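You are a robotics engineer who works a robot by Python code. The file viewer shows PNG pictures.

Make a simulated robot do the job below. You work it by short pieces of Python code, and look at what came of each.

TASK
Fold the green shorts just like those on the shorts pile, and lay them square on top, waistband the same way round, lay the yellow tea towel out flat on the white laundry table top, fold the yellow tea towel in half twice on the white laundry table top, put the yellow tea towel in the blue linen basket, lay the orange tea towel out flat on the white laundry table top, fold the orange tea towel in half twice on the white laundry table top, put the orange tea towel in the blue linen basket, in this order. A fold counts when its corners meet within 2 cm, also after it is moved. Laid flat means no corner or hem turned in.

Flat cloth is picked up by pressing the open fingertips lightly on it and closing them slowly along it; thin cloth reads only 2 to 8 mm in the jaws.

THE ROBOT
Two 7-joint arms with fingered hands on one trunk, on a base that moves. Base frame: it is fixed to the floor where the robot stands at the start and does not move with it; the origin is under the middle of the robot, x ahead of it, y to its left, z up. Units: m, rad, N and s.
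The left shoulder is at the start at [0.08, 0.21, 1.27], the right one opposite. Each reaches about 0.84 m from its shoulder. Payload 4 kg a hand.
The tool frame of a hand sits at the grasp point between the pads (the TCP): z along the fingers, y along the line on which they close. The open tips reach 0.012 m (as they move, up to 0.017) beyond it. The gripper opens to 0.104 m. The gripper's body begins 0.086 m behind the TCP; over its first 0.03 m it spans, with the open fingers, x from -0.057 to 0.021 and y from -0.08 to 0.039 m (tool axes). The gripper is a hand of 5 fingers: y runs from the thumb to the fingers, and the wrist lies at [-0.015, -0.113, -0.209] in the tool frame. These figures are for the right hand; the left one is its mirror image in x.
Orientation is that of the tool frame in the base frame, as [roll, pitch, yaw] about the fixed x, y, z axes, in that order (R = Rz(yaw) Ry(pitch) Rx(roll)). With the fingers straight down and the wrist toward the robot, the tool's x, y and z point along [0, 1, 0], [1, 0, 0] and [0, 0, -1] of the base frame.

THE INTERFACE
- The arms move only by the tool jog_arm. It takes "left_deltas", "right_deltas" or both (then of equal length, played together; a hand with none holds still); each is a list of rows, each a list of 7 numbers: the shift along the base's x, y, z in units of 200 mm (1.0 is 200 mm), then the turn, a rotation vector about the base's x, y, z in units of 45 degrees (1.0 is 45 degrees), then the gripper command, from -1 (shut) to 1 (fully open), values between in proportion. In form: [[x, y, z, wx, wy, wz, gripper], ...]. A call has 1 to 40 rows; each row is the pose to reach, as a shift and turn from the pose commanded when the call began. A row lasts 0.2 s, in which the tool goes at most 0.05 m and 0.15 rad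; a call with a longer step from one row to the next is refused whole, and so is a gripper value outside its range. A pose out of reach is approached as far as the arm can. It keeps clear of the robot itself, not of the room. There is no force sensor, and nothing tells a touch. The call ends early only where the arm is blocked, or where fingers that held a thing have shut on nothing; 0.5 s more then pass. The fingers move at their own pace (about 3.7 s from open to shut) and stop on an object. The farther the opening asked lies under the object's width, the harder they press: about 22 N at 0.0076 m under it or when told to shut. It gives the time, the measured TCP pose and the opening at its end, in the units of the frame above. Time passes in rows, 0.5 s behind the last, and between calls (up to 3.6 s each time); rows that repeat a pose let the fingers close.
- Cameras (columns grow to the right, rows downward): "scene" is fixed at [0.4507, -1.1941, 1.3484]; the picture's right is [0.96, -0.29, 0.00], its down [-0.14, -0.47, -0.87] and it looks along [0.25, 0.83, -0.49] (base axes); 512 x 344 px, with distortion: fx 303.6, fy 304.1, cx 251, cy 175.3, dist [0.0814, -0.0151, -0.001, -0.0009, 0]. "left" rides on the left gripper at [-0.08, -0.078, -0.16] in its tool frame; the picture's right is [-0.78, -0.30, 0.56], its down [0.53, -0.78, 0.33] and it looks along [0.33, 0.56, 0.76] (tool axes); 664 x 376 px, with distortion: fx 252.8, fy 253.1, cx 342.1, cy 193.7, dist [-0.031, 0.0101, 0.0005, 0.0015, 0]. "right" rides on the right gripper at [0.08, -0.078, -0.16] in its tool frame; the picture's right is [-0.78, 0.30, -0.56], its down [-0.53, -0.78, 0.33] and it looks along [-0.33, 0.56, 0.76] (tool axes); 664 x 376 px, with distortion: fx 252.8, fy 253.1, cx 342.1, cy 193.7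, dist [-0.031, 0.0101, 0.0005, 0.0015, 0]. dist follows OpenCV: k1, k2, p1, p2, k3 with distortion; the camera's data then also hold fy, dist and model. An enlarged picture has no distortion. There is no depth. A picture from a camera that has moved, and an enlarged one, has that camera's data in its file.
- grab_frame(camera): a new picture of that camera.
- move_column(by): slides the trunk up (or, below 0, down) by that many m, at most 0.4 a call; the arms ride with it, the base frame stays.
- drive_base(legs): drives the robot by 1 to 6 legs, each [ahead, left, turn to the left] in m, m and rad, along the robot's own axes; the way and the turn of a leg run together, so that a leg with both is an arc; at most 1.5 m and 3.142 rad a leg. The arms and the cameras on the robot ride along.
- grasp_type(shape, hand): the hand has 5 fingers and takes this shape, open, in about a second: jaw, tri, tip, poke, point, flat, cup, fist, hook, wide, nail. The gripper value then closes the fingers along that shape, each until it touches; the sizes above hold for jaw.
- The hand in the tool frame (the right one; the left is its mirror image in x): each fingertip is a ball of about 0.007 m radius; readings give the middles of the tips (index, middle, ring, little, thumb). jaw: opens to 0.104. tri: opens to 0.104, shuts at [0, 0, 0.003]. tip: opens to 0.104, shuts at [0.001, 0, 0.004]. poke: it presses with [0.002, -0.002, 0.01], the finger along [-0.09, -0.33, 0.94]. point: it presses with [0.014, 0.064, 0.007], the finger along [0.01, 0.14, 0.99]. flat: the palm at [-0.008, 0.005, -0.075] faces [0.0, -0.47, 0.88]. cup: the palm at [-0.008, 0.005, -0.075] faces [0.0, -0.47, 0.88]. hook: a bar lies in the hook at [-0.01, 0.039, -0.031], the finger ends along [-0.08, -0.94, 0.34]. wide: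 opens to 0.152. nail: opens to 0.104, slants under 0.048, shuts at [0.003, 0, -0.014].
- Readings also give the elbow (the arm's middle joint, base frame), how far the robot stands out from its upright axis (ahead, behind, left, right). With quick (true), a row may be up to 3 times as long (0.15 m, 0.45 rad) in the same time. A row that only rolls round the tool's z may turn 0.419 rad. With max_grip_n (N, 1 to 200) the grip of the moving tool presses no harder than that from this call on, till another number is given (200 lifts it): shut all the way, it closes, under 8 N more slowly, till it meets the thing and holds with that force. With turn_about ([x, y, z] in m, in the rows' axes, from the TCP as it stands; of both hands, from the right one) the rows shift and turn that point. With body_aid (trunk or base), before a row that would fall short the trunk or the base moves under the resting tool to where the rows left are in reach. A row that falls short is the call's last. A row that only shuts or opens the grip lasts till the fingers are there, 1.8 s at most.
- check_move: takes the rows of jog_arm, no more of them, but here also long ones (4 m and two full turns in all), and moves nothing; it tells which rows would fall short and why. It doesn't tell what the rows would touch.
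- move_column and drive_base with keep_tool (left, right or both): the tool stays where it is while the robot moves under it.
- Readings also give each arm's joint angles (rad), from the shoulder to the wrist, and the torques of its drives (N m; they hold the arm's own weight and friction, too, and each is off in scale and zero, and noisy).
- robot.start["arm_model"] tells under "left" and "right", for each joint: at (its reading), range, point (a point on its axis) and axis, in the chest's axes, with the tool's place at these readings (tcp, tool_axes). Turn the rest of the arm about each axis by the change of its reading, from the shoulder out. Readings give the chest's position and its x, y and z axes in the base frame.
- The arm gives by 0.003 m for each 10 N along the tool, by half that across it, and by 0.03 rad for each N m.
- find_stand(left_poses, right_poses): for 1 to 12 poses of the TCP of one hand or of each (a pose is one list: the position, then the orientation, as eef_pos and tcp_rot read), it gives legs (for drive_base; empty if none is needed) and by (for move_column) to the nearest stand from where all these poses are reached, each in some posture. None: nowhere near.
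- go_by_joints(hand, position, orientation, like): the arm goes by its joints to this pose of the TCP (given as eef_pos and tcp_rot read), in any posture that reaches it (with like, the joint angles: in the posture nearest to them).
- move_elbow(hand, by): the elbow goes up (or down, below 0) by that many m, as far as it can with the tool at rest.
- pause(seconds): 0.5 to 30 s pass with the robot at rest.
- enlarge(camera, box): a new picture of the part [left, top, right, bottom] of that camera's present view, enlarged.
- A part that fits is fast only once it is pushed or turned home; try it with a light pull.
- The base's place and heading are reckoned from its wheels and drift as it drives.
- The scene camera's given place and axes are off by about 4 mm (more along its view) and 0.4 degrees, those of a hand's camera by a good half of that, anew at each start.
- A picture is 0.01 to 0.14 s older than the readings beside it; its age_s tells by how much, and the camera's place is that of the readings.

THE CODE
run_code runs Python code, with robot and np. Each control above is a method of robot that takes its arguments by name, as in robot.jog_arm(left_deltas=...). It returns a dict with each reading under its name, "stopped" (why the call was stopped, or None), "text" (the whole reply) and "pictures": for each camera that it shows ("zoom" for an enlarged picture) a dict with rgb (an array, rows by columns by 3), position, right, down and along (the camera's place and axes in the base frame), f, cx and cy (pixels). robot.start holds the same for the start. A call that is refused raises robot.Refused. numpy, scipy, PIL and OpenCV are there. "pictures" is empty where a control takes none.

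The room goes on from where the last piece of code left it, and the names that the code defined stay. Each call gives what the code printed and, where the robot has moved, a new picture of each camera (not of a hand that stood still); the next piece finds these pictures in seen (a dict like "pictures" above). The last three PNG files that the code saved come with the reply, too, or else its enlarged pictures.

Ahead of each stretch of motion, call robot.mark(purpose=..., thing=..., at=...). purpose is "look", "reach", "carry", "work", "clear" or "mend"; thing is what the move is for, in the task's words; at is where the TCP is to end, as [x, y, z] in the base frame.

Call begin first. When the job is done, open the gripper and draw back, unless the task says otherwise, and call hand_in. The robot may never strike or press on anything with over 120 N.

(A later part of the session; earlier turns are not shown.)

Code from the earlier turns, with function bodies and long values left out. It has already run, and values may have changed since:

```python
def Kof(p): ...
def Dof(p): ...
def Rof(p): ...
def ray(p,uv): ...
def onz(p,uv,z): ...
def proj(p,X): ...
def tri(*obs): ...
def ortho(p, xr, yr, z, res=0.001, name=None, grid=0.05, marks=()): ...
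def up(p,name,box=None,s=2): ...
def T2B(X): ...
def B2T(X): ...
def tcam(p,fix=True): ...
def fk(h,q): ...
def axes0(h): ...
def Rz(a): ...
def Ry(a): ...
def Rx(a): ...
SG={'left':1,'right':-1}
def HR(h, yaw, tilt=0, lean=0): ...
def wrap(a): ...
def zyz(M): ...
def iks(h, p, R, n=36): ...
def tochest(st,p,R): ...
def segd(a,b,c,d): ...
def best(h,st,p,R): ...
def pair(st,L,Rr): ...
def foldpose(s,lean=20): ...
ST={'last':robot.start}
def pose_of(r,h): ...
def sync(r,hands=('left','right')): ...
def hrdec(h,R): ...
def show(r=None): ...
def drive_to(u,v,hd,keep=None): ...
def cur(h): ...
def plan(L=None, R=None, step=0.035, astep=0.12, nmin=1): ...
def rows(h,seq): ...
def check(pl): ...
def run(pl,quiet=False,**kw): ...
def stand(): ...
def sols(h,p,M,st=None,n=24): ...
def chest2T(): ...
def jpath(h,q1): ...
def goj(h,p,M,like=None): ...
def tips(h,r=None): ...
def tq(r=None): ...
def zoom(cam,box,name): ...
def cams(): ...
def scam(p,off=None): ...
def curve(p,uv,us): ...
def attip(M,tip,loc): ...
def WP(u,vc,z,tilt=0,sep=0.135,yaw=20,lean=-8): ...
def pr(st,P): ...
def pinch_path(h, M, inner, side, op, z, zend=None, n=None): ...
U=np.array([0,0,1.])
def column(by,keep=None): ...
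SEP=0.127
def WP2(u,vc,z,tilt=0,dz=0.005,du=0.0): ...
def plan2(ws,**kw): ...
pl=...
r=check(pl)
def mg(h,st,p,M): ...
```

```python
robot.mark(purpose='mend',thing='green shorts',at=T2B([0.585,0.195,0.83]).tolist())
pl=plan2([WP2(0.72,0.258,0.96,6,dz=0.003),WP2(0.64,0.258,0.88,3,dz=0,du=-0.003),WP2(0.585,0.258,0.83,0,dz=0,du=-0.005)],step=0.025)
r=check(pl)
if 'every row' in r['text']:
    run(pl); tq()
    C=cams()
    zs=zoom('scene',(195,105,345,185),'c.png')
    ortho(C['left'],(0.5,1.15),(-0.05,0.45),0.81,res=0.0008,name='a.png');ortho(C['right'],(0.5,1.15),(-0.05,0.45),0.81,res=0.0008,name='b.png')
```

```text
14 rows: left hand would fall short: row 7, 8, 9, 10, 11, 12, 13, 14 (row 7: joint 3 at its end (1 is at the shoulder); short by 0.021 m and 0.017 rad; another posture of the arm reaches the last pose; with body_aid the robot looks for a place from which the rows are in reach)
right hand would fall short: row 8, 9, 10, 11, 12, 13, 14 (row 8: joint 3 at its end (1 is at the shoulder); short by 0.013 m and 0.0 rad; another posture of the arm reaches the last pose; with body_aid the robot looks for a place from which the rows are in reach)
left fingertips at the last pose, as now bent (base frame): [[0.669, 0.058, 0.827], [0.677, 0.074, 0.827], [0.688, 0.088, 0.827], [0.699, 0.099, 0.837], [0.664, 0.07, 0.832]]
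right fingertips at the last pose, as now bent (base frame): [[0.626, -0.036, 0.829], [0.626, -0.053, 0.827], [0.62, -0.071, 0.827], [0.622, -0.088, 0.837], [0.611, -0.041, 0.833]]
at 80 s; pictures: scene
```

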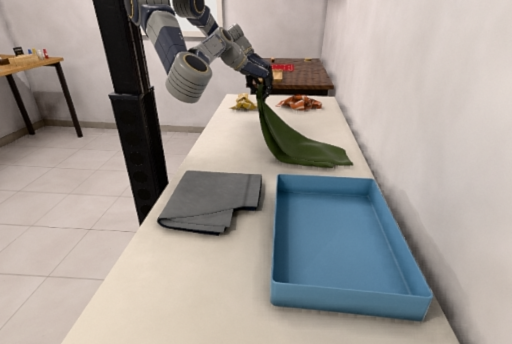

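```python
for w in (WP2(0.80,0.258,1.04,10),WP2(0.72,0.258,0.96,6),WP2(0.585,0.258,0.83,0)):
    print('--'); pc,Rc=tochest(stand(),*w[0][:2])
    for m,q,e,_ in iks('left',pc,Rc,24):
        if q[5]<0 and e[1]>0.15: print('  m %.2f'%m,q.round(2),'elbow',e.round(2))
```

```text
--
  m 0.30 [-0.24 -0.08  0.    2.27  0.17 -1.4  -0.08] elbow [ 0.04  0.22 -0.3 ]
  m 0.30 [-1.55 -0.24  1.2   2.27  0.23 -1.35  0.15] elbow [ 0.06  0.29 -0.29]
  m 0.28 [ 1.59  0.24 -1.94  2.27  0.23 -1.35  0.15] elbow [ 0.06  0.29 -0.29]
  m 0.10 [-1.77 -0.47  1.29  2.27  0.29 -1.29  0.39] elbow [ 0.09  0.35 -0.26]
  m 0.30 [ 1.37  0.47 -1.85  2.27  0.29 -1.29  0.39] elbow [ 0.09  0.35 -0.26]
  m 0.30 [ 1.25  0.7  -1.86  2.27  0.32 -1.22  0.63] elbow [ 0.12  0.4  -0.23]
  m 0.30 [ 1.15  0.92 -1.9   2.27  0.34 -1.14  0.87] elbow [ 0.16  0.44 -0.18]
  m 0.30 [ 1.05  1.15 -1.96  2.27  0.34 -1.06  1.12] elbow [ 0.2   0.46 -0.12]
  m 0.30 [ 0.95  1.36 -2.04  2.27  0.31 -0.98  1.38] elbow [ 0.24  0.46 -0.05]
  m 0.30 [ 0.83  1.57 -2.14  2.27  0.26 -0.92  1.66] elbow [0.27 0.44 0.01]
  m 0.30 [ 0.69  1.76 -2.27  2.27  0.18 -0.87  1.96] elbow [0.29 0.41 0.07]
  m 0.14 [ 0.52  1.93 -2.42  2.27  0.09 -0.83  2.27] elbow [0.31 0.36 0.12]
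--
  m 0.30 [ 0.11 -0.55 -0.29  2.26  0.15 -1.04 -0.29] elbow [-0.1   0.2  -0.25]
  m 0.30 [-0.36 -0.52  0.    2.26  0.11 -1.01 -0.02] elbow [-0.08  0.27 -0.25]
  m 0.30 [-0.82 -0.55  0.29  2.26  0.07 -0.98  0.26] elbow [-0.05  0.33 -0.25]
  m 0.30 [-1.21 -0.65  0.5   2.26  0.02 -0.97  0.55] elbow [-0.    0.39 -0.23]
  m 0.30 [-1.52 -0.77  0.62  2.26 -0.03 -0.97  0.84] elbow [ 0.05  0.43 -0.2 ]
  m 0.05 [ 1.63  0.77 -2.52  2.26 -0.03 -0.97  0.84] elbow [ 0.05  0.43 -0.2 ]
  m 0.10 [-1.77 -0.92  0.68  2.26 -0.08 -0.98  1.12] elbow [ 0.11  0.46 -0.17]
  m 0.10 [ 1.37  0.92 -2.46  2.26 -0.08 -0.98  1.12] elbow [ 0.11  0.46 -0.17]
  m 0.11 [ 1.15  1.07 -2.45  2.26 -0.12 -1.01  1.4 ] elbow [ 0.18  0.46 -0.13]
  m 0.08 [ 0.95  1.22 -2.48  2.26 -0.15 -1.04  1.68] elbow [ 0.23  0.45 -0.09]
  m 0.03 [ 0.75  1.36 -2.54  2.26 -0.17 -1.08  1.95] elbow [ 0.29  0.42 -0.05]
--
  m 0.17 [ 0.18 -0.99 -0.17  1.96  0.54 -0.52 -0.87] elbow [-0.18  0.17 -0.15]
  m 0.20 [-0.08 -0.95 -0.17  1.96  0.29 -0.43 -0.43] elbow [-0.18  0.23 -0.16]
  m 0.24 [-0.34 -0.91 -0.16  1.96 -0.06 -0.4   0.12] elbow [-0.16  0.3  -0.17]
  m 0.27 [-0.62 -0.88 -0.13  1.96 -0.39 -0.45  0.63] elbow [-0.12  0.35 -0.18]
  m 0.29 [-0.9  -0.86 -0.09  1.96 -0.59 -0.55  1.03] elbow [-0.07  0.4  -0.18]
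  m 0.31 [-1.19 -0.84 -0.05  1.96 -0.69 -0.69  1.33] elbow [-0.01  0.43 -0.18]
  m 0.32 [-1.48 -0.84  0.    1.96 -0.72 -0.83  1.57] elbow [ 0.06  0.45 -0.19]
  m 0.09 [-1.77 -0.84  0.05  1.96 -0.71 -0.97  1.78] elbow [ 0.12  0.44 -0.18]
at 80 s; pictures: none, as the robot has not moved
```

```python
r=drive_to(0.14,0.245,0,keep='both')
pl=plan2([WP2(0.70,0.258,0.955,12,dz=0.003),WP2(0.60,0.258,0.88,18,dz=0,du=-0.003),WP2(0.512,0.258,0.826,25,dz=0,du=-0.005)],step=0.025)
r=check(pl)
if 'every row' in r['text']:
    run(pl); tq()
    C=cams()
    zs=zoom('scene',(180,105,330,185),'c.png')
    ortho(C['left'],(0.45,1.05),(-0.05,0.45),0.81,res=0.0008,name='a.png');ortho(C['right'],(0.45,1.05),(-0.05,0.45),0.81,res=0.0008,name='b.png')
```

```text
t 86.1 stopped None base [0.1367 0.2496] -0.13 chest z 1.3302
left T [0.7976 0.3226 1.0388] err mm [0. 0. 0.] rot err 0.0 open 0.0035 q [0.525, 1.213, -1.459, 1.241, 0.941, -0.77, 0.459] elbow [0.452  0.6126 1.223 ]
right T [0.7975 0.1956 1.0441] err mm [0. 0. 0.] rot err 0.0 open 0.0076 q [0.449, 1.3, -1.548, 1.213, 0.974, -0.738, 0.576] elbow [ 0.4671 -0.1085  1.25  ]
17 rows: every row is in reach
left fingertips at the last pose, as now bent (base frame): [[0.603, 0.085, 0.827], [0.612, 0.102, 0.827], [0.622, 0.116, 0.829], [0.629, 0.128, 0.841], [0.597, 0.097, 0.827]]
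right fingertips at the last pose, as now bent (base frame): [[0.561, -0.01, 0.827], [0.559, -0.026, 0.829], [0.553, -0.043, 0.829], [0.549, -0.058, 0.842], [0.544, -0.013, 0.825]]
t 92.7 stopped None base [0.1369 0.2496] -0.13 chest z 1.3308
left T [0.5138 0.3219 0.8261] err mm [-0.7  0.4  0.1] rot err 0.3 open 0.0035 q [0.079, -0.475, -0.229, 1.634, 0.82, -0.215, -1.052] elbow [0.0638 0.4496 1.073 ]
right T [0.5091 0.1946 0.8264] err mm [-0.4  0.1  0.4] rot err 0.5 open 0.0071 q [0.195, -0.487, -0.367, 1.621, 0.688, -0.199, -0.972] elbow [0.0617 0.0602 1.074 ]
   left tq [0.89, 0.84, -0.73, 5.9, 0.08, 0.51, 0.04] tips z [0.8198 0.8198 0.8226 0.8345 0.8193] local [0.0138 0.0049 0.0071 0.0026 0.0007 0.    ]
   right tq [-0.76, -0.79, -0.77, 6.18, 0.26, 0.58, 0.0] tips z [0.8208 0.8215 0.8231 0.8349 0.8195] local [0.0146 0.0045 0.014  0.0039 0.0004 0.    ]
at 93 s; pictures: scene, right, left, c.png, a.png, b.png
```

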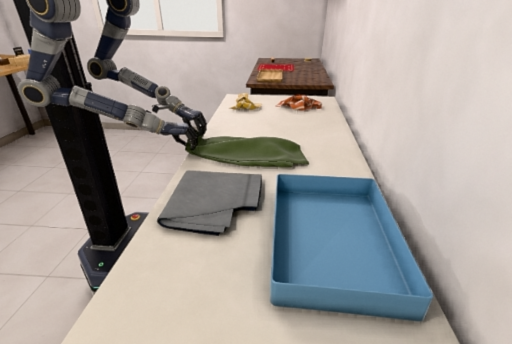

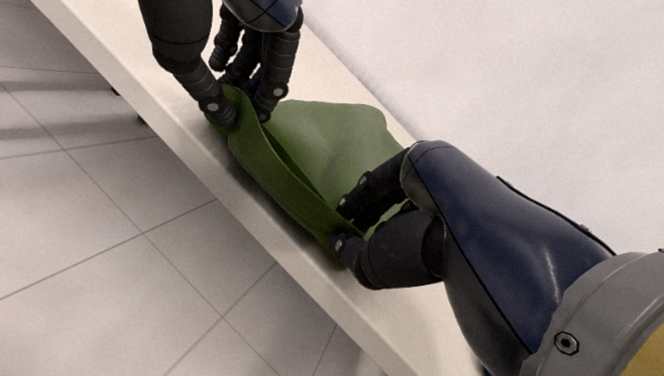

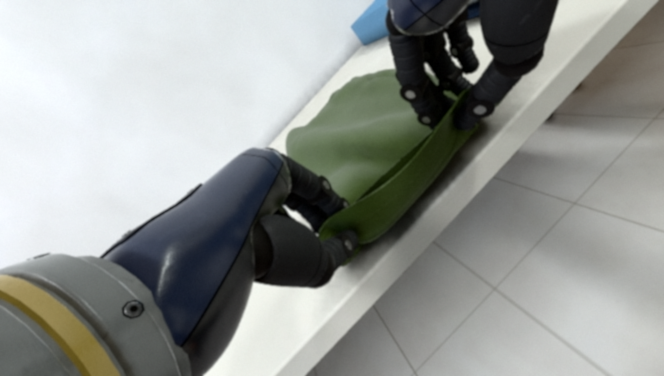

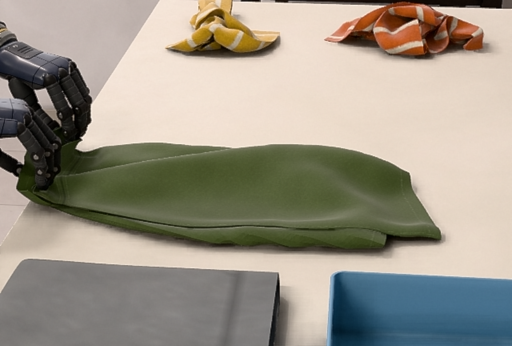

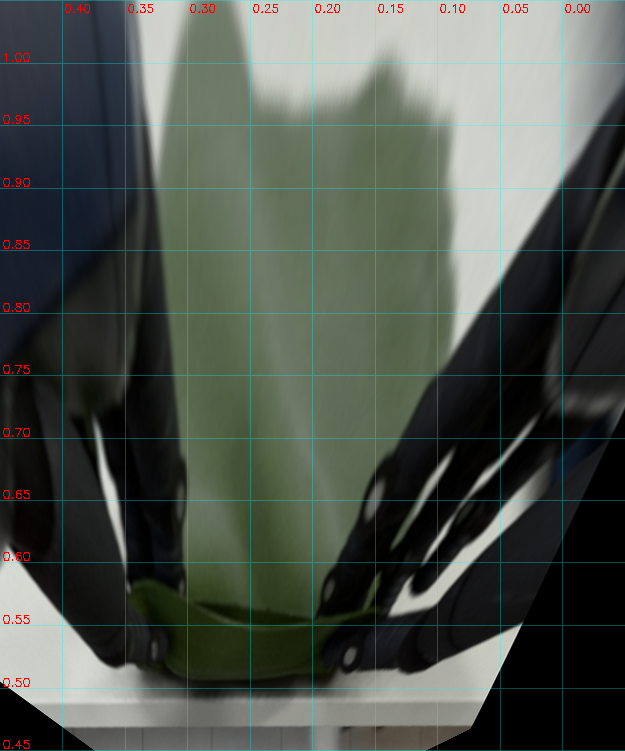

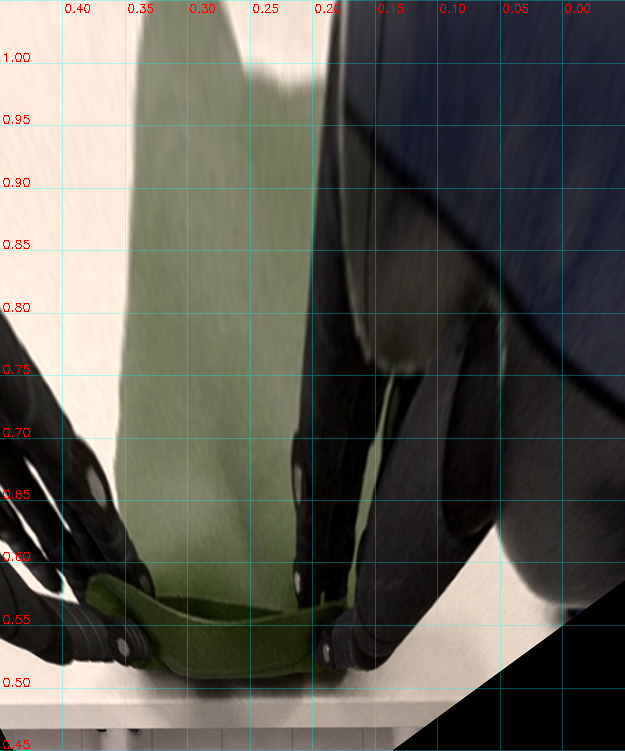

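```python
def WPo(u,z,tilt,op,n=1,sep=None):
    A,B=WP(u,0.258,z,tilt,sep=sep or SEP,yaw=21,lean=-8); A[0][0]+=0.0025; B[0][0]-=0.0025
    return (*A,op,n),(*B,op,n)
robot.mark(purpose='mend',thing='green shorts',at=T2B([0.62,0.12,1.02]).tolist())
pl=plan2([WPo(0.494,0.822,32,0,2),WPo(0.480,0.812,32,0.04,7),WPo(0.468,0.815,30,0.05,2),WPo(0.475,0.88,20,0.05),
          (([0.66,0.36,1.0],HR('left',-25,-5),0.06),([0.64,0.10,1.0],HR('right',25,-5),0.06))],step=0.03)
r=check(pl)
if 'every row' in r['text']:
    run(pl)
    r=drive_to(0.30,0.235,0)
    C=cams()
    zs=zoom('scene',(180,105,330,185),'c.png')
    ortho(C['left'],(0.42,1.05),(-0.05,0.45),0.81,res=0.0008,name='a.png');ortho(C['right'],(0.42,1.05),(-0.05,0.45),0.81,res=0.0008,name='b.png')
```

```text
22 rows: every row is in reach
left fingertips at the last pose, as now bent (base frame): [[0.751, 0.065, 0.994], [0.761, 0.082, 0.997], [0.772, 0.094, 1.0], [0.784, 0.102, 1.012], [0.746, 0.077, 1.0]]
right fingertips at the last pose, as now bent (base frame): [[0.644, -0.146, 0.994], [0.644, -0.163, 0.995], [0.638, -0.18, 0.999], [0.642, -0.195, 1.011], [0.63, -0.15, 1.0]]
t 99.6 stopped None base [0.1369 0.2496] -0.13 chest z 1.3299
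left T [0.66   0.3601 0.9999] err mm [ 0.   0.1 -0.1] rot err 0.3 open 0.0593 q [0.431, 0.557, -0.742, 1.648, 0.415, -1.482, -0.009] elbow [0.346  0.5287 1.067 ]
right T [0.6402 0.1008 0.9987] err mm [ 0.2  0.8 -1.3] rot err 0.2 open 0.0591 q [0.464, 0.459, -0.641, 1.728, 0.394, -1.529, -0.14] elbow [ 0.3168 -0.0279  1.054 ]
t 101.8 stopped None base [0.3019 0.2292] -0.25 chest z 1.3299
left T [0.8212 0.3441 1.0002] err mm [0. 0. 0.] rot err 0.0 open 0.0593 q [0.431, 0.557, -0.742, 1.648, 0.415, -1.484, -0.009] elbow [0.5063 0.5128 1.068 ]
right T [0.802  0.0843 0.9988] err mm [0. 0. 0.] rot err 0.0 open 0.0591 q [0.464, 0.459, -0.641, 1.73, 0.394, -1.529, -0.14] elbow [ 0.4784 -0.0443  1.054 ]
at 102 s; pictures: scene, right, left, c.png, a.png, b.png
```

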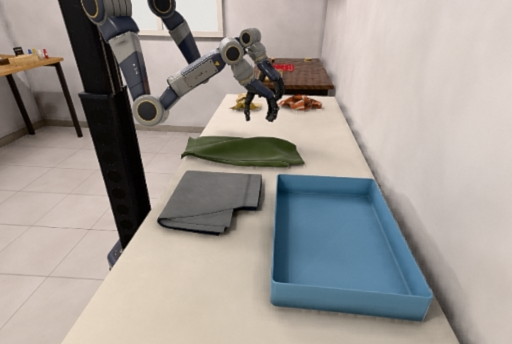

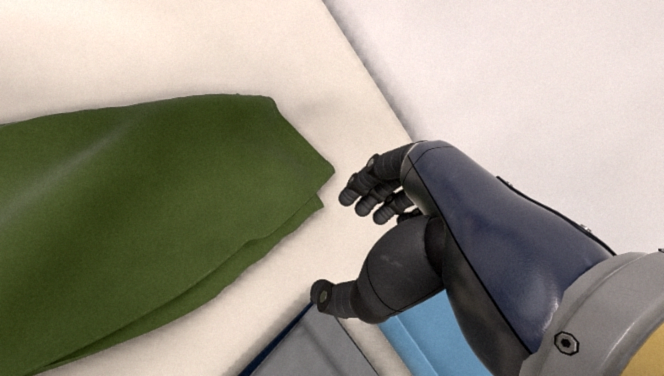

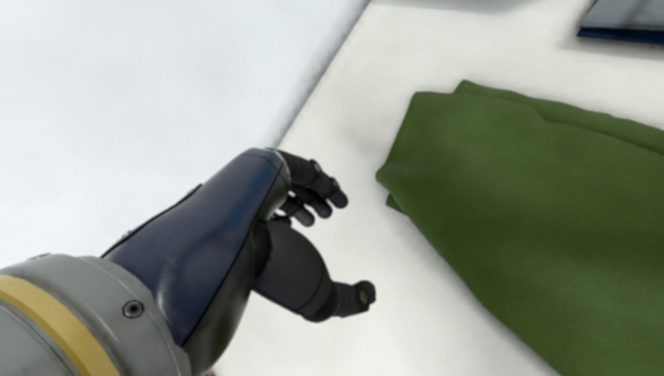

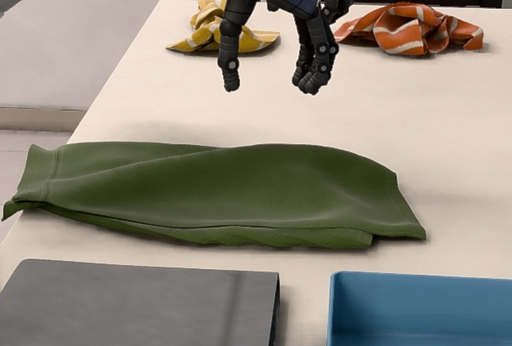

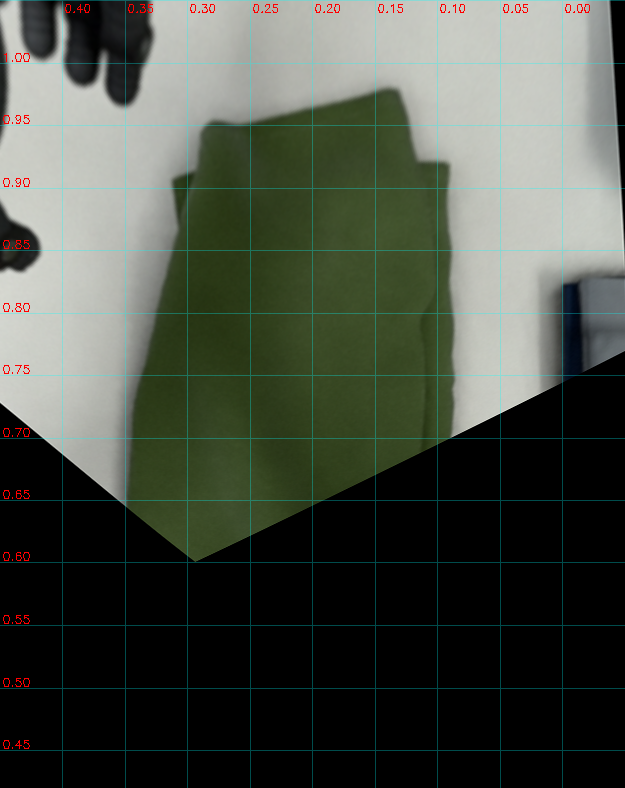

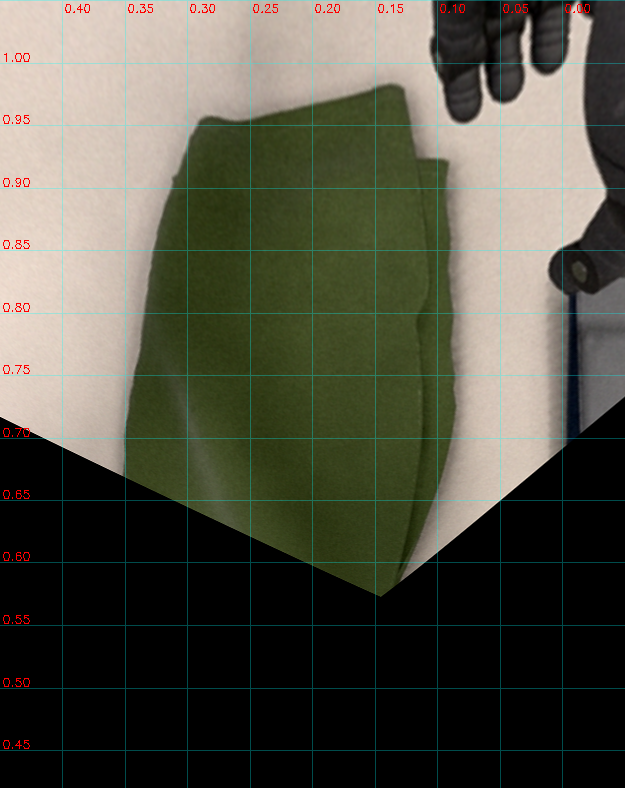

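```python
print('corner',tri((C['left'],(415,92)),(C['right'],(335,172))),'low',tri((C['left'],(464,80)),(C['right'],(323,207))))
robot.mark(purpose='mend',thing='green shorts',at=T2B([0.95,0.15,0.815]).tolist())
r=drive_to(0.38,0.20,0)
column(-0.07)
ML=HR('left',-70,0,8)
pl=plan(L=[([0.955,0.15,0.865],ML,0.045)],R=[([0.76,-0.03,0.95],HR('right',50,-5),0.05)])
r=check(pl)
if 'every row' in r['text']:
    run(pl); C=cams()
    ortho(C['left'],(0.75,1.05),(0.0,0.4),0.808,res=0.0005,name='a.png',grid=0.02);ortho(C['right'],(0.42,1.05),(-0.05,0.45),0.81,res=0.0008,name='b.png')
    zoom('scene',(265,135,325,175),'c.png')
```

```text
corner (array([0.9883, 0.1268, 0.798 ]), [0.0007, 0.0007]) low (array([0.9186, 0.0911, 0.8095]), [0.0012, 0.0012])
t 103.5 stopped None base [0.3816 0.1996] 0.33 chest z 1.3299
left T [0.901  0.3175 1.0002] err mm [0. 0. 0.] rot err 0.0 open 0.0593 q [0.431, 0.557, -0.742, 1.649, 0.415, -1.484, -0.009] elbow [0.5841 0.4844 1.067 ]
right T [0.8835 0.0576 0.9987] err mm [0. 0. 0.] rot err 0.0 open 0.0591 q [0.466, 0.459, -0.641, 1.73, 0.394, -1.531, -0.14] elbow [ 0.5606 -0.073   1.054 ]
t 104.9 stopped None base [0.3814 0.1997] 0.33 chest z 1.2599
left T [0.9006 0.3175 0.9311] err mm [0. 0. 0.] rot err 0.0 open 0.0593 q [0.429, 0.56, -0.744, 1.646, 0.417, -1.484, -0.005] elbow [0.585  0.4848 0.998 ]
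right T [0.8832 0.0579 0.9297] err mm [0. 0. 0.] rot err 0.0 open 0.0591 q [0.463, 0.463, -0.637, 1.728, 0.396, -1.531, -0.141] elbow [ 0.5606 -0.073   0.984 ]
7 rows: every row is in reach
left fingertips at the last pose, as now bent (base frame): [[0.933, -0.263, 0.86], [0.949, -0.264, 0.862], [0.966, -0.265, 0.868], [0.979, -0.267, 0.882], [0.942, -0.189, 0.861]]
right fingertips at the last pose, as now bent (base frame): [[0.72, -0.296, 0.943], [0.727, -0.311, 0.943], [0.736, -0.326, 0.947], [0.745, -0.338, 0.959], [0.656, -0.336, 0.951]]
t 107.0 stopped None base [0.3814 0.1997] 0.33 chest z 1.2599
left T [0.9545 0.1501 0.8644] err mm [-0.5  0.1 -0.6] rot err 0.2 open 0.0449 q [0.04, 0.799, -0.806, 1.016, 0.841, -1.028, -0.724] elbow [0.6625 0.4335 1.041 ]
right T [ 0.7595 -0.03    0.9492] err mm [-0.5 -0.  -0.8] rot err 0.2 open 0.0499 q [0.855, 0.258, -0.517, 2.026, 0.698, -1.925, -0.848] elbow [ 0.4916 -0.0605  0.966 ]
at 107 s; pictures: scene, right, left, a.png, b.png, c.png
```

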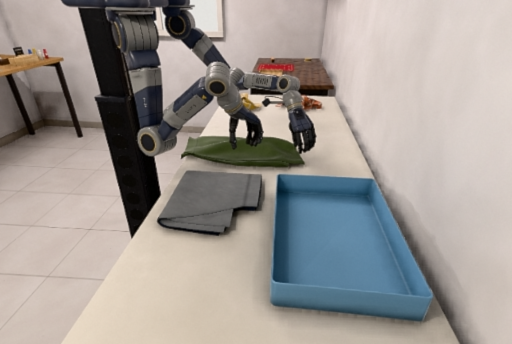

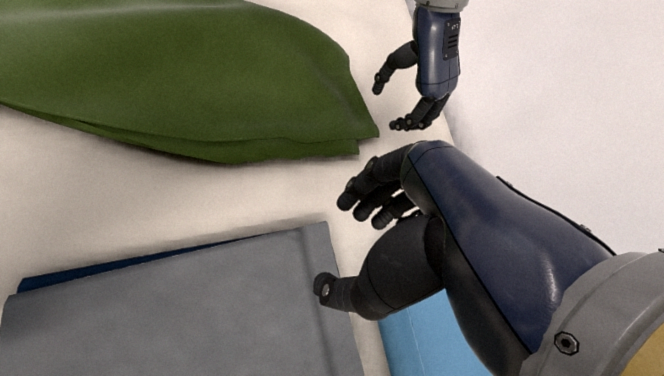

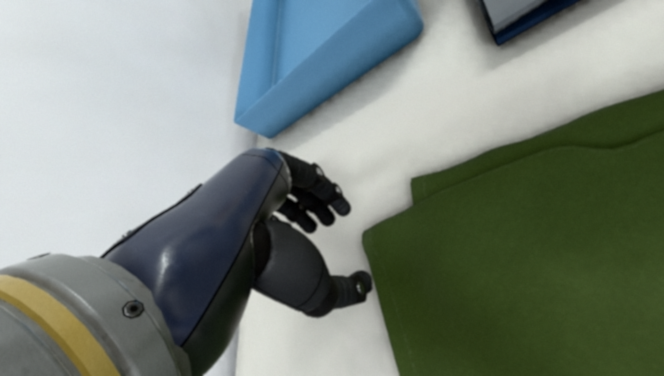

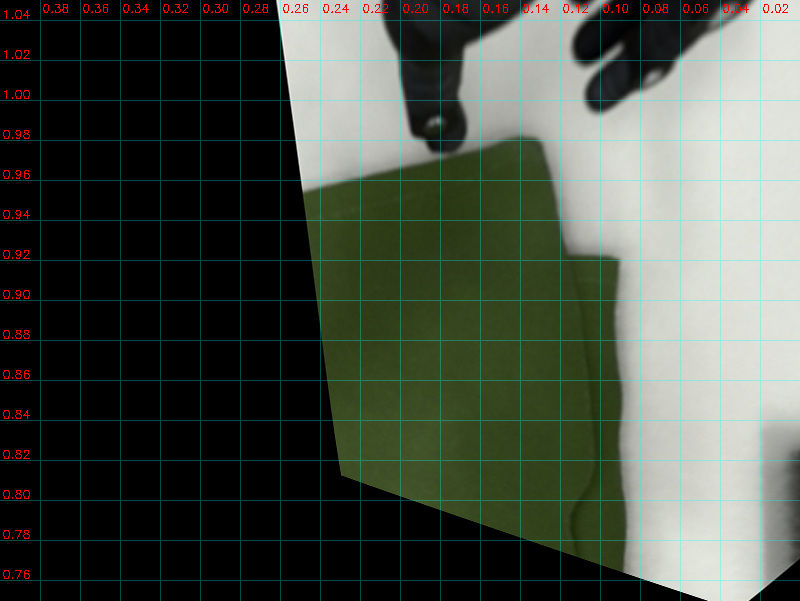

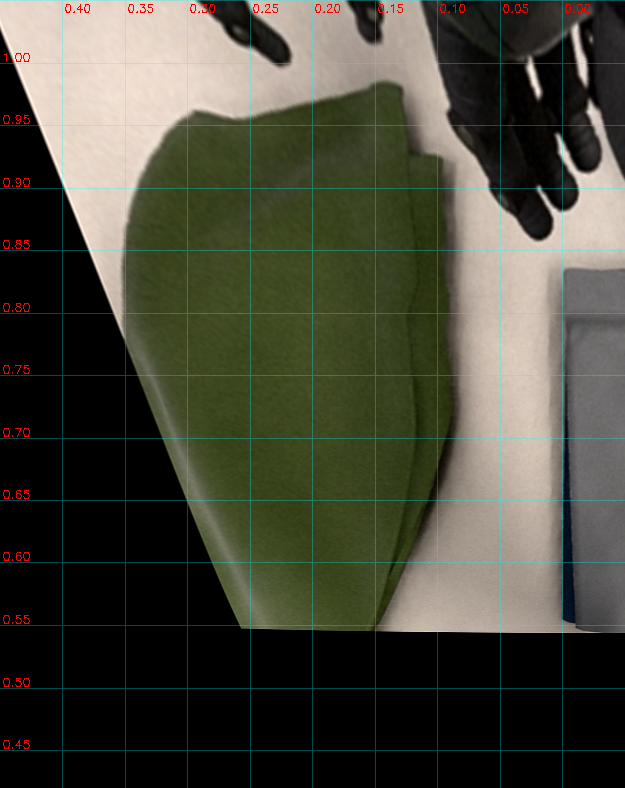

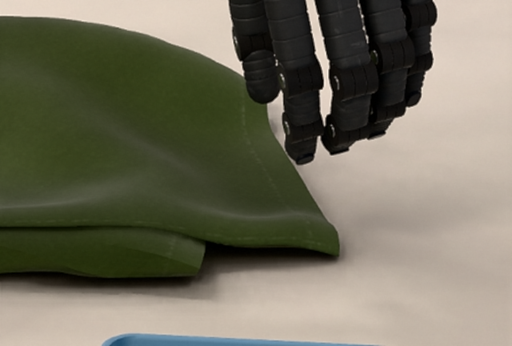

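```python
def loc_tips(h,op):
    y=op/2+0.0075; s=-SG[h]
    return np.array([[0.006*s,y,0.004],[-0.0105*s,y,0.0044],[-0.0265*s,y+0.001,-0.0005],[0,-y,0.0029]])
def setup_pinch(h,yaw,lean,op,zs_thumb,zs_fing,press=0.0025):
    bestt=None
    for t in np.arange(-20,20.1,0.25):
        M=HR(h,yaw,t,lean); z=(loc_tips(h,op)@M.T)[:,2]-0.007
        a=zs_fing-z[:3].min(); b=zs_thumb-z[3]
        if bestt is None or abs(a-b)<bestt[0]: bestt=(abs(a-b),t,M,(a+b)/2)
    return bestt[2],bestt[3]-press,bestt[1]
def pinch_wps(h,inner,side,yaw,lean,op,zs_thumb,zs_fing,press=0.0025,hover=0.03):
    M,z,t=setup_pinch(h,yaw,lean,op,zs_thumb,zs_fing,press)
    if side==0:
        a=b=c=np.array([inner[0],inner[1],z])
    else: a,b,c=pinch_path(h,M,inner,side,op,z,z-0.0005)
    n=int(np.ceil((op-0.018)/0.0042))
    return [(a+hover*U,M,op),(a,M,op,3),(a,M,op,1),(b,M,0.018,n),(c,M,0,1),(c,M,0,3)]
w=pinch_wps('left',(0.948,0.168),-1,-77,8,0.045,0.805,0.802,press=0.003)
print(w[1][0])
run(plan(L=w)); tq()
zoom('left',(250,160,450,330),'a.png')
pl=plan(L=[([0.94,0.175,0.88],HR('left',-80,0,8),0),([0.93,0.23,0.98],HR('left',-85,0,8),0),([0.925,0.33,1.05],HR('left',-88,0,8),0)],step=0.025)
r=check(pl)
if ST['last']['left_opening']>0.0015 and 'every row' in r['text']:
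    run(pl); C=cams()
    ortho(C['right'],(0.42,1.05),(-0.05,0.45),0.81,res=0.0008,name='b.png')
    zoom('scene',(175,75,335,185),'c.png')
```

```text
[0.9547 0.1388 0.8113]
t 110.9 stopped None base [0.3814 0.1997] 0.33 chest z 1.2593
left T [0.9503 0.1569 0.8125] err mm [-0.1 -0.9  1.7] rot err 0.2 open 0.0074 q [0.021, 0.791, -0.822, 0.846, 0.979, -0.955, -0.991] elbow [0.6605 0.4305 1.039 ]
right T [ 0.7595 -0.0303  0.949 ] err mm [-0.5 -0.3 -1. ] rot err 0.2 open 0.0499 q [0.853, 0.262, -0.517, 2.025, 0.698, -1.925, -0.845] elbow [ 0.4919 -0.0614  0.965 ]
   left tq [0.95, 12.08, 1.76, 4.21, -0.32, 0.34, 0.01] tips z [0.8003 0.8047 0.8091 0.823  0.8052] local [ 0.0106  0.0044  0.0085  0.0023 -0.0041  0.0002]
   right tq [-0.14, 5.4, 0.74, 4.53, 0.58, 0.54, -0.03] tips z [0.9355 0.9353 0.9395 0.9515 0.9413] local [ 0.032   0.0038  0.0319  0.004  -0.0322  0.0035]
13 rows: every row is in reach
left fingertips at the last pose, as now bent (base frame): [[0.972, -0.056, 1.045], [0.988, -0.061, 1.048], [1.004, -0.063, 1.053], [1.017, -0.07, 1.067], [0.981, -0.045, 1.048]]
t 114.6 stopped None base [0.3814 0.1997] 0.33 chest z 1.26
left T [0.9242 0.3309 1.0497] err mm [-0.8  0.9 -0.3] rot err 0.2 open 0.0032 q [0.466, 1.018, -0.668, 1.333, 1.232, -1.717, -1.065] elbow [0.6719 0.5337 1.089 ]
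right T [ 0.7597 -0.0295  0.9491] err mm [-0.3  0.5 -0.9] rot err 0.2 open 0.0499 q [0.855, 0.258, -0.517, 2.025, 0.696, -1.925, -0.846] elbow [ 0.4916 -0.0605  0.966 ]
at 115 s; pictures: scene, left, a.png, b.png, c.png
```

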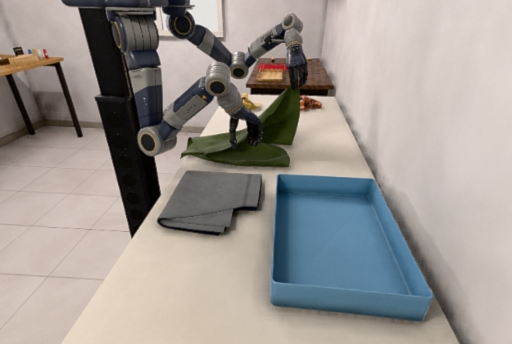

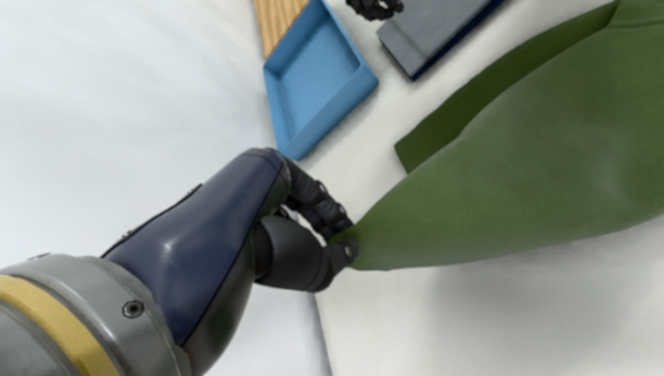

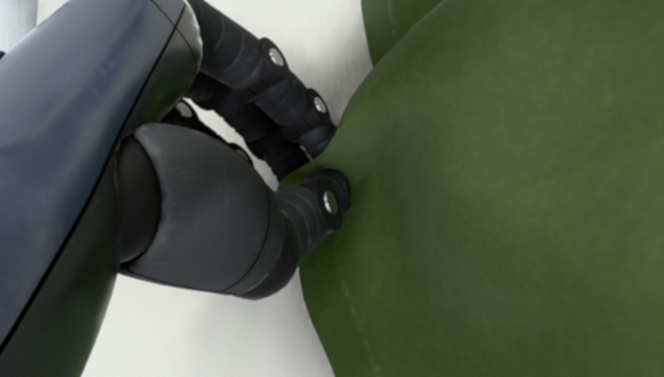

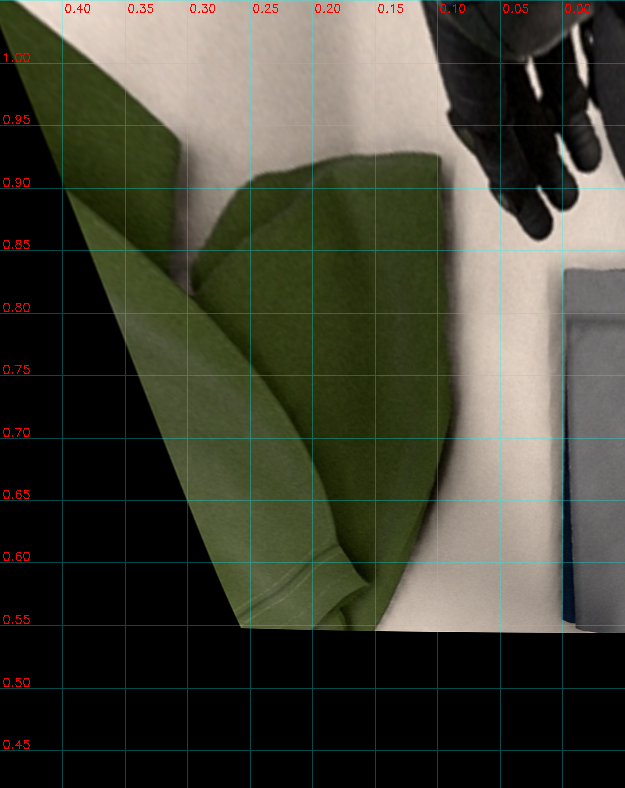

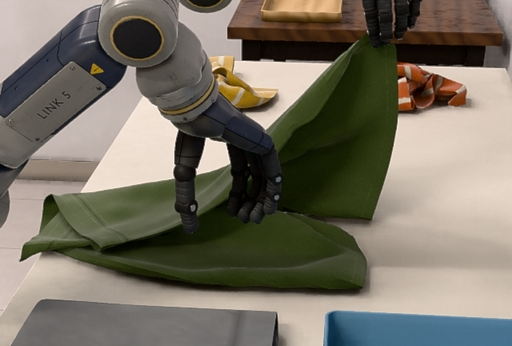

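```python
robot.mark(purpose='mend',thing='green shorts',at=T2B([0.895,0.115,0.815]).tolist())
w=pinch_wps('right',(0.897,0.128),1,88,0,0.036,0.802,0.807,press=0.002,hover=0.04)
print(w[1][0])
LA=([0.925,0.46,1.01],HR('left',-88,0,8),0)
pl=plan(L=[LA]*len(w),R=w)
r=check(pl)
if 'every row' in r['text']:
    run(pl); tq()
    pl=plan(R=[([0.897,0.115,0.90],HR('right',88,-15),0)],step=0.02)
    run(pl); C=cams()
    zoom('right',(200,130,460,350),'a.png');zoom('left',(330,60,600,260),'b.png');zoom('scene',(250,115,320,175),'c.png')
```

```text
[0.8961 0.1025 0.8131]
20 rows: every row is in reach
left fingertips at the last pose, as now bent (base frame): [[1.024, 0.062, 1.005], [1.038, 0.06, 1.008], [1.054, 0.058, 1.013], [1.066, 0.053, 1.027], [1.032, 0.075, 1.008]]
right fingertips at the last pose, as now bent (base frame): [[0.881, -0.202, 0.813], [0.896, -0.209, 0.813], [0.911, -0.217, 0.817], [0.926, -0.222, 0.829], [0.86, -0.263, 0.806]]
t 119.6 stopped None base [0.3814 0.1997] 0.33 chest z 1.26
left T [0.9248 0.4609 1.0093] err mm [-0.2  0.9 -0.7] rot err 0.2 open 0.0032 q [0.691, 0.991, -0.648, 1.18, 1.255, -1.792, -1.403] elbow [0.6363 0.5753 1.082 ]
right T [0.896  0.1182 0.813 ] err mm [-0.7  0.7  0.4] rot err 0.3 open 0.0108 q [0.356, 0.63, -0.634, 0.97, 1.129, -1.389, -1.477] elbow [ 0.6088 -0.0769  1.008 ]
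   left tq [0.49, 14.46, 3.51, 4.27, 0.74, 0.34, -0.04] tips z [0.9978 1.0002 1.0065 1.0203 1.0009] local [ 0.0109  0.0041  0.0078  0.0037 -0.0038  0.0014]
   right tq [-0.32, 10.16, 1.55, 5.09, 0.68, 0.17, -0.03] tips z [0.8048 0.8047 0.8059 0.8184 0.8082] local [ 0.0123  0.0028  0.0108  0.0027 -0.0008 -0.0023]
t 121.8 stopped None base [0.3814 0.1997] 0.33 chest z 1.26
left T [0.9251 0.4611 1.0092] err mm [ 0.1  1.1 -0.8] rot err 0.2 open 0.0032 q [0.691, 0.991, -0.648, 1.182, 1.255, -1.792, -1.401] elbow [0.6363 0.5753 1.082 ]
right T [0.8961 0.115  0.8999] err mm [-0.9 -0.  -0.1] rot err 0.1 open 0.0032 q [0.272, 0.799, -0.752, 1.222, 0.866, -1.628, -1.025] elbow [ 0.6531 -0.0769  1.04  ]
at 124 s; pictures: scene, right, left, a.png, b.png, c.png
```

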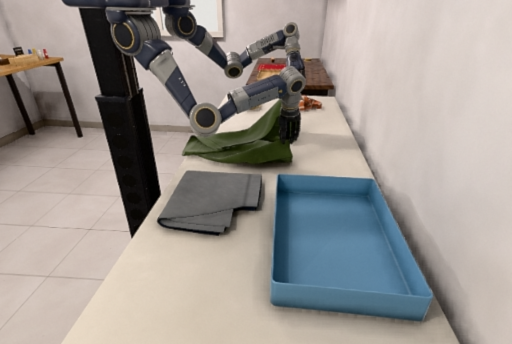

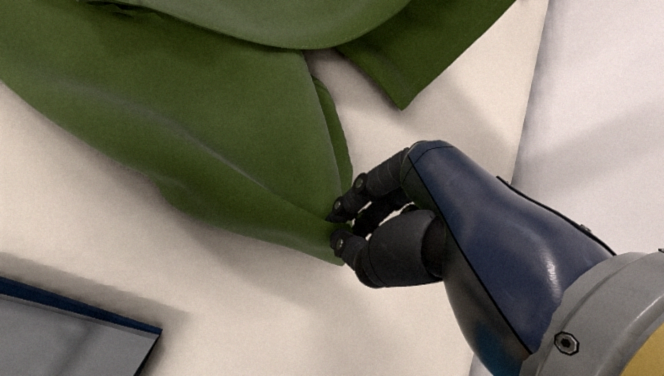

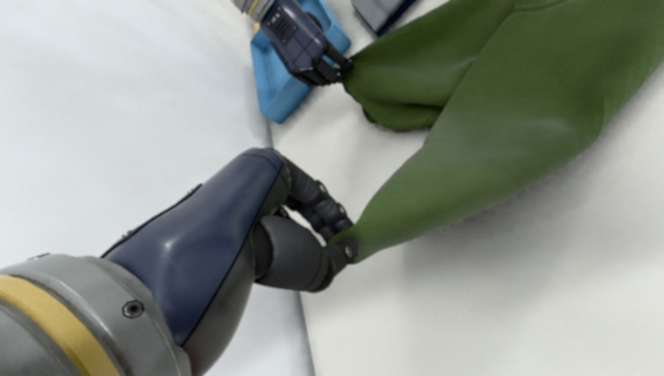

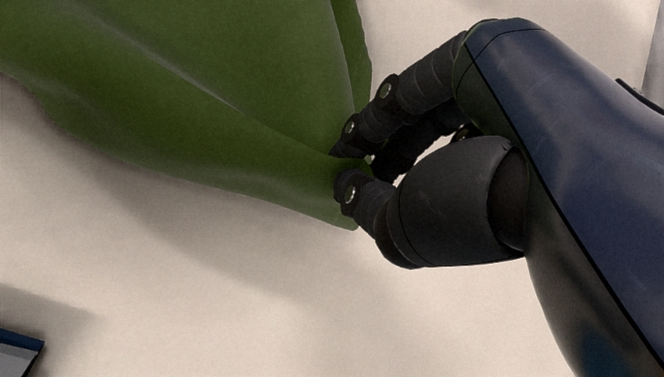

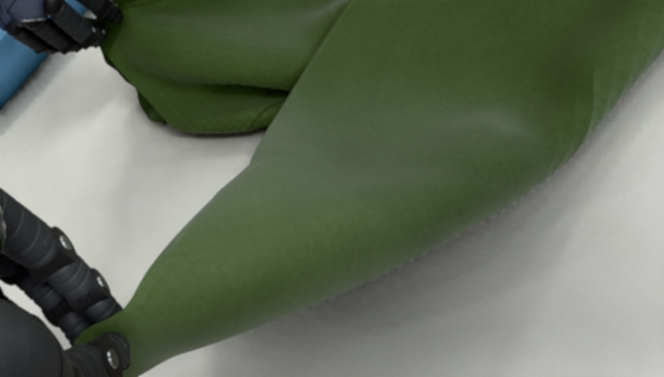

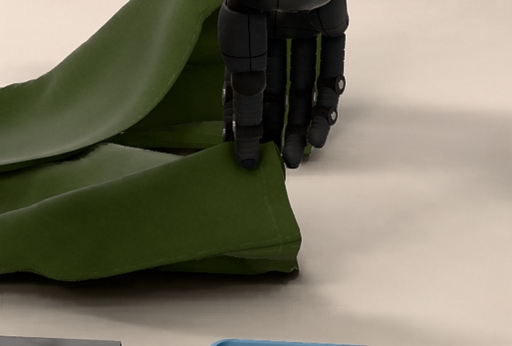

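```python
pl=plan(R=[([0.897,0.135,0.868],HR('right',88,-15),0),([0.897,0.172,0.832],HR('right',88,-10),0),([0.897,0.176,0.834],HR('right',88,-5),0.035,6),([0.895,0.13,0.88],HR('right',88,0),0.045,3)],step=0.02)
run(pl); C=cams()
zr=zoom('right',(200,130,460,350),'a.png');zl=zoom('left',(330,60,520,180),'b.png');zs=zoom('scene',(250,125,320,175),'c.png')
```

```text
t 127.3 stopped None base [0.3814 0.1997] 0.33 chest z 1.26
left T [0.9249 0.4609 1.0093] err mm [-0.1  0.9 -0.7] rot err 0.2 open 0.0032 q [0.691, 0.991, -0.648, 1.18, 1.255, -1.792, -1.401] elbow [0.6363 0.5753 1.082 ]
right T [0.8939 0.1297 0.8802] err mm [-1.1 -0.3  0.2] rot err 0.1 open 0.0444 q [0.335, 0.696, -0.682, 1.189, 1.026, -1.513, -1.194] elbow [ 0.6261 -0.0795  1.02  ]
at 127 s; pictures: scene, right, a.png, b.png, c.png
```

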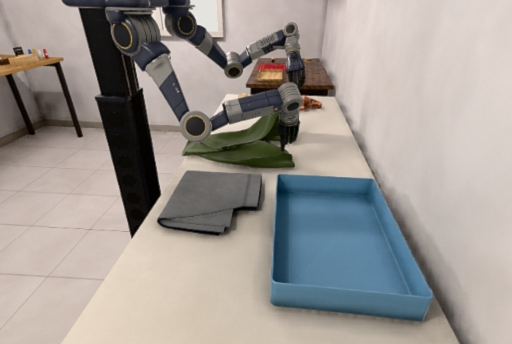

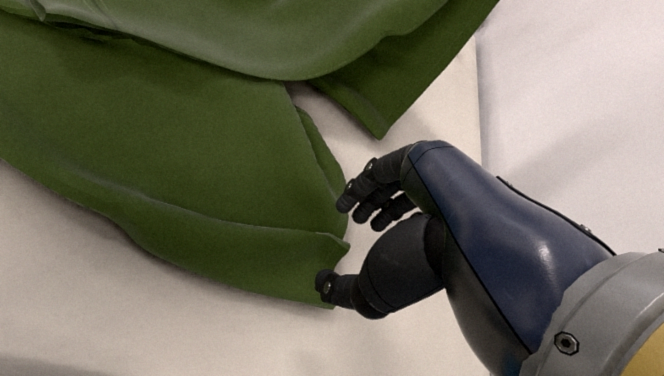

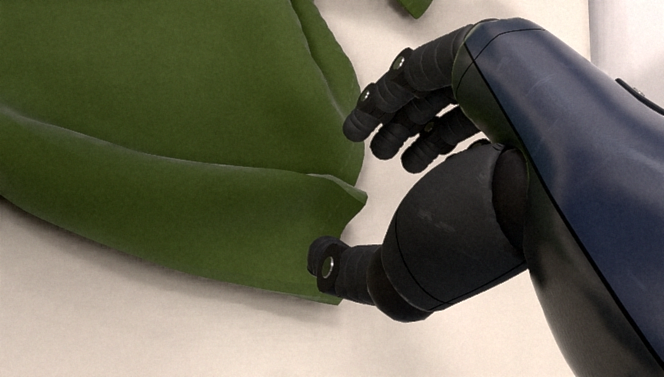

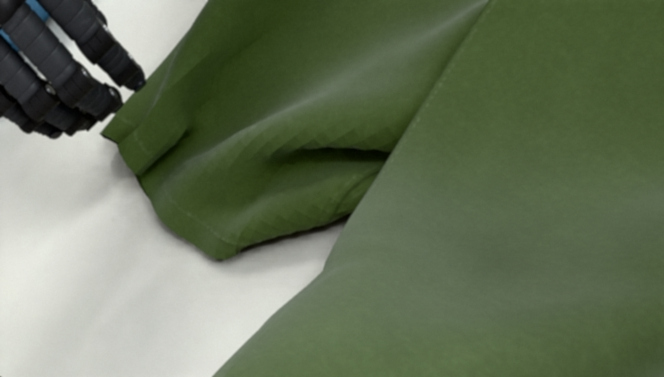

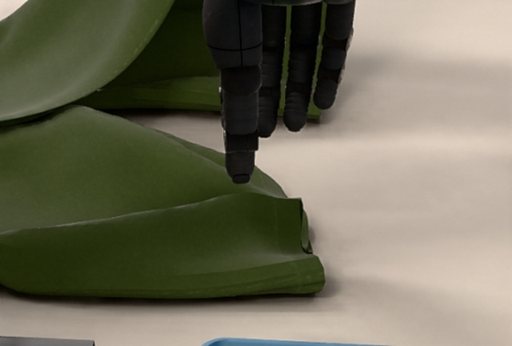

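```python
print('corner',tri((zr,(339,304)),(zl,(101,134))),tri((zr,(339,304)),(scam(zs),(323,290))))
print('ridge',tri((zr,(367,195)),(scam(zs),(300,199))))
print('inner corner',tri((zl,(222,260)),(zr,(330,25))), onz(zl,(222,260),0.808))
print(curve(scam(zs),(312,260),[0.81,0.82,0.83]))
ortho(C['right'],(0.65,1.0),(0.0,0.4),0.812,res=0.0005,name='a.png',grid=0.02);
```

```text
corner (array([0.9439, 0.0957, 0.8166]), [0.0005, 0.0005]) (array([0.9452, 0.0959, 0.81  ]), [0.0029, 0.0029])
ridge (array([0.93  , 0.1525, 0.8367]), [0.001, 0.001])
inner corner (array([0.8913, 0.2623, 0.8243]), [0.0178, 0.0178]) [0.9141 0.2445 0.808 ]
[[0.937, 0.128, 0.81], [0.936, 0.108, 0.82], [0.935, 0.088, 0.83]]
at 127 s; pictures: a.png
```

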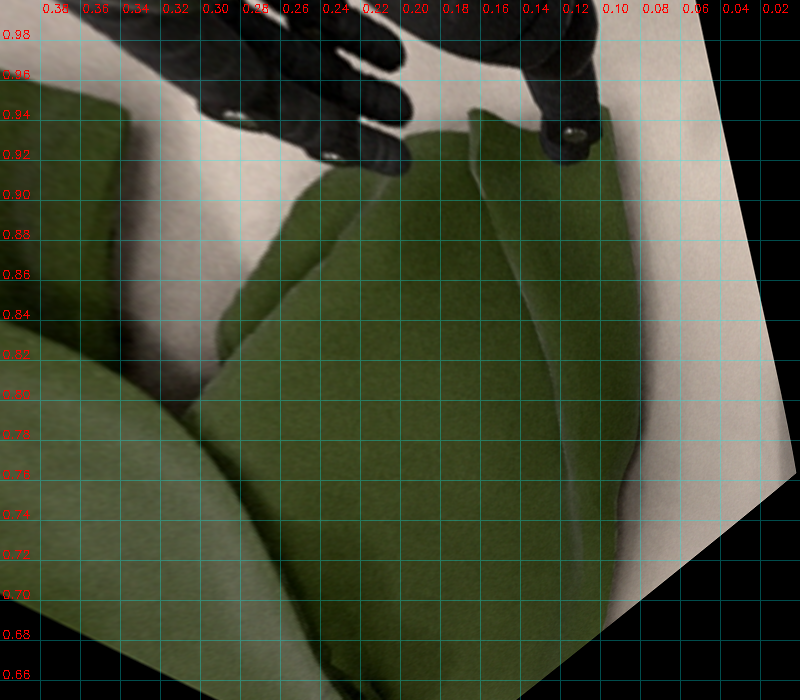

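```python
w=pinch_wps('right',(0.920,0.131),1,88,0,0.040,0.802,0.8055,press=0.0025,hover=0.035)
pl=plan(R=w)
run(pl); tq()
pl=plan(R=[([0.92,0.13,0.89],HR('right',88,0),0),([0.915,0.19,0.99],HR('right',88,0),0),([0.91,0.26,1.06],HR('right',88,0),0)],step=0.025)
r=check(pl)
if ST['last']['right_opening']>0.0015 and 'every row' in r['text']:
    run(pl); C=cams()
    zr=zoom('right',(100,60,460,350),'a.png');zs=zoom('scene',(175,65,335,185),'c.png')
```

```text
t 131.0 stopped None base [0.3814 0.1997] 0.33 chest z 1.2601
left T [0.9244 0.4608 1.0093] err mm [-0.6  0.8 -0.7] rot err 0.2 open 0.0032 q [0.693, 0.99, -0.648, 1.183, 1.255, -1.792, -1.401] elbow [0.6354 0.5749 1.082 ]
right T [0.9186 0.12   0.8116] err mm [-1.  -0.5  0.2] rot err 0.2 open 0.0097 q [0.284, 0.71, -0.614, 0.852, 1.124, -1.361, -1.484] elbow [ 0.6325 -0.0714  1.022 ]
   left tq [0.36, 13.9, 3.32, 3.87, 0.75, 0.36, 0.02] tips z [0.9978 1.0002 1.0065 1.0203 1.0009] local [ 0.0109  0.0041  0.0078  0.0037 -0.0038  0.0014]
   right tq [-0.4, 11.77, 1.69, 4.99, 0.76, 0.18, -0.05] tips z [0.8032 0.8022 0.8043 0.8169 0.8056] local [ 0.0116  0.0025  0.0096  0.0032 -0.0032 -0.0013]
13 rows: every row is in reach
right fingertips at the last pose, as now bent (base frame): [[0.94, -0.095, 1.057], [0.954, -0.103, 1.057], [0.968, -0.112, 1.059], [0.982, -0.117, 1.072], [0.937, -0.11, 1.061]]
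t 134.2 stopped None base [0.3814 0.1997] 0.33 chest z 1.2596
left T [0.9248 0.4613 1.0091] err mm [-0.2  1.3 -0.9] rot err 0.2 open 0.0032 q [0.693, 0.99, -0.648, 1.185, 1.255, -1.794, -1.4] elbow [0.6354 0.5749 1.082 ]
right T [0.9091 0.2605 1.0599] err mm [-0.9  0.5 -0.1] rot err 0.1 open 0.0057 q [-0.012, 1.105, -0.599, 1.148, 1.1, -1.627, -0.747] elbow [ 0.7202 -0.0167  1.11  ]
at 135 s; pictures: scene, right, a.png, c.png
```

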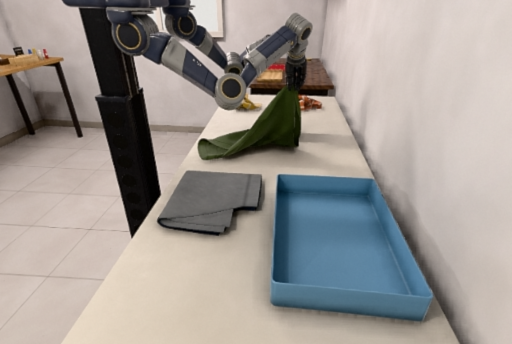

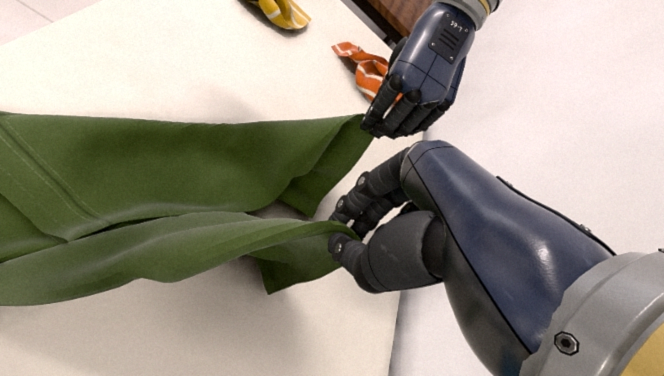

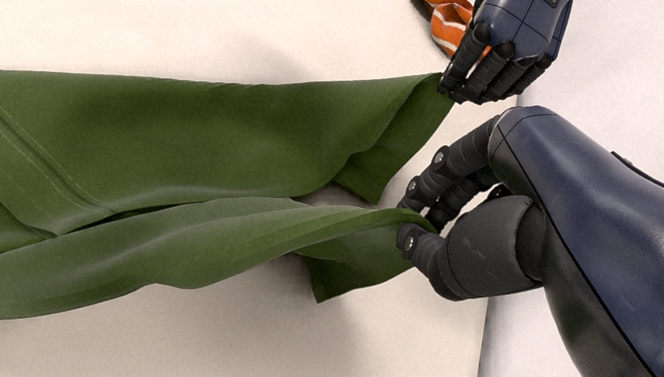

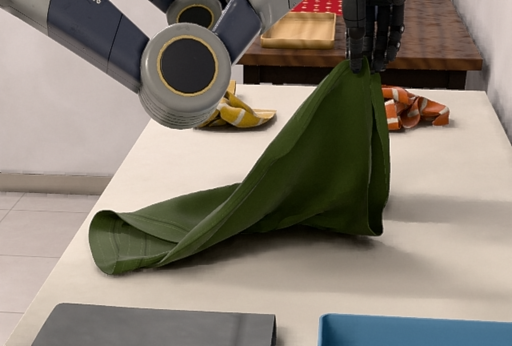

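```python
up(C['left'],'a.png',s=2)
zs=zoom('scene',(190,125,260,170),'c.png')
print(curve(scam(zs),(110,265),[0.805,0.815]), onz(C['right'],(268,293),0.805), onz(C['right'],(312,217),0.805))
```

```text
[[0.589, 0.124, 0.805], [0.594, 0.105, 0.815]] [0.9522 0.2442 0.805 ] [0.9743 0.3971 0.805 ]
at 135 s; pictures: a.png, c.png
```

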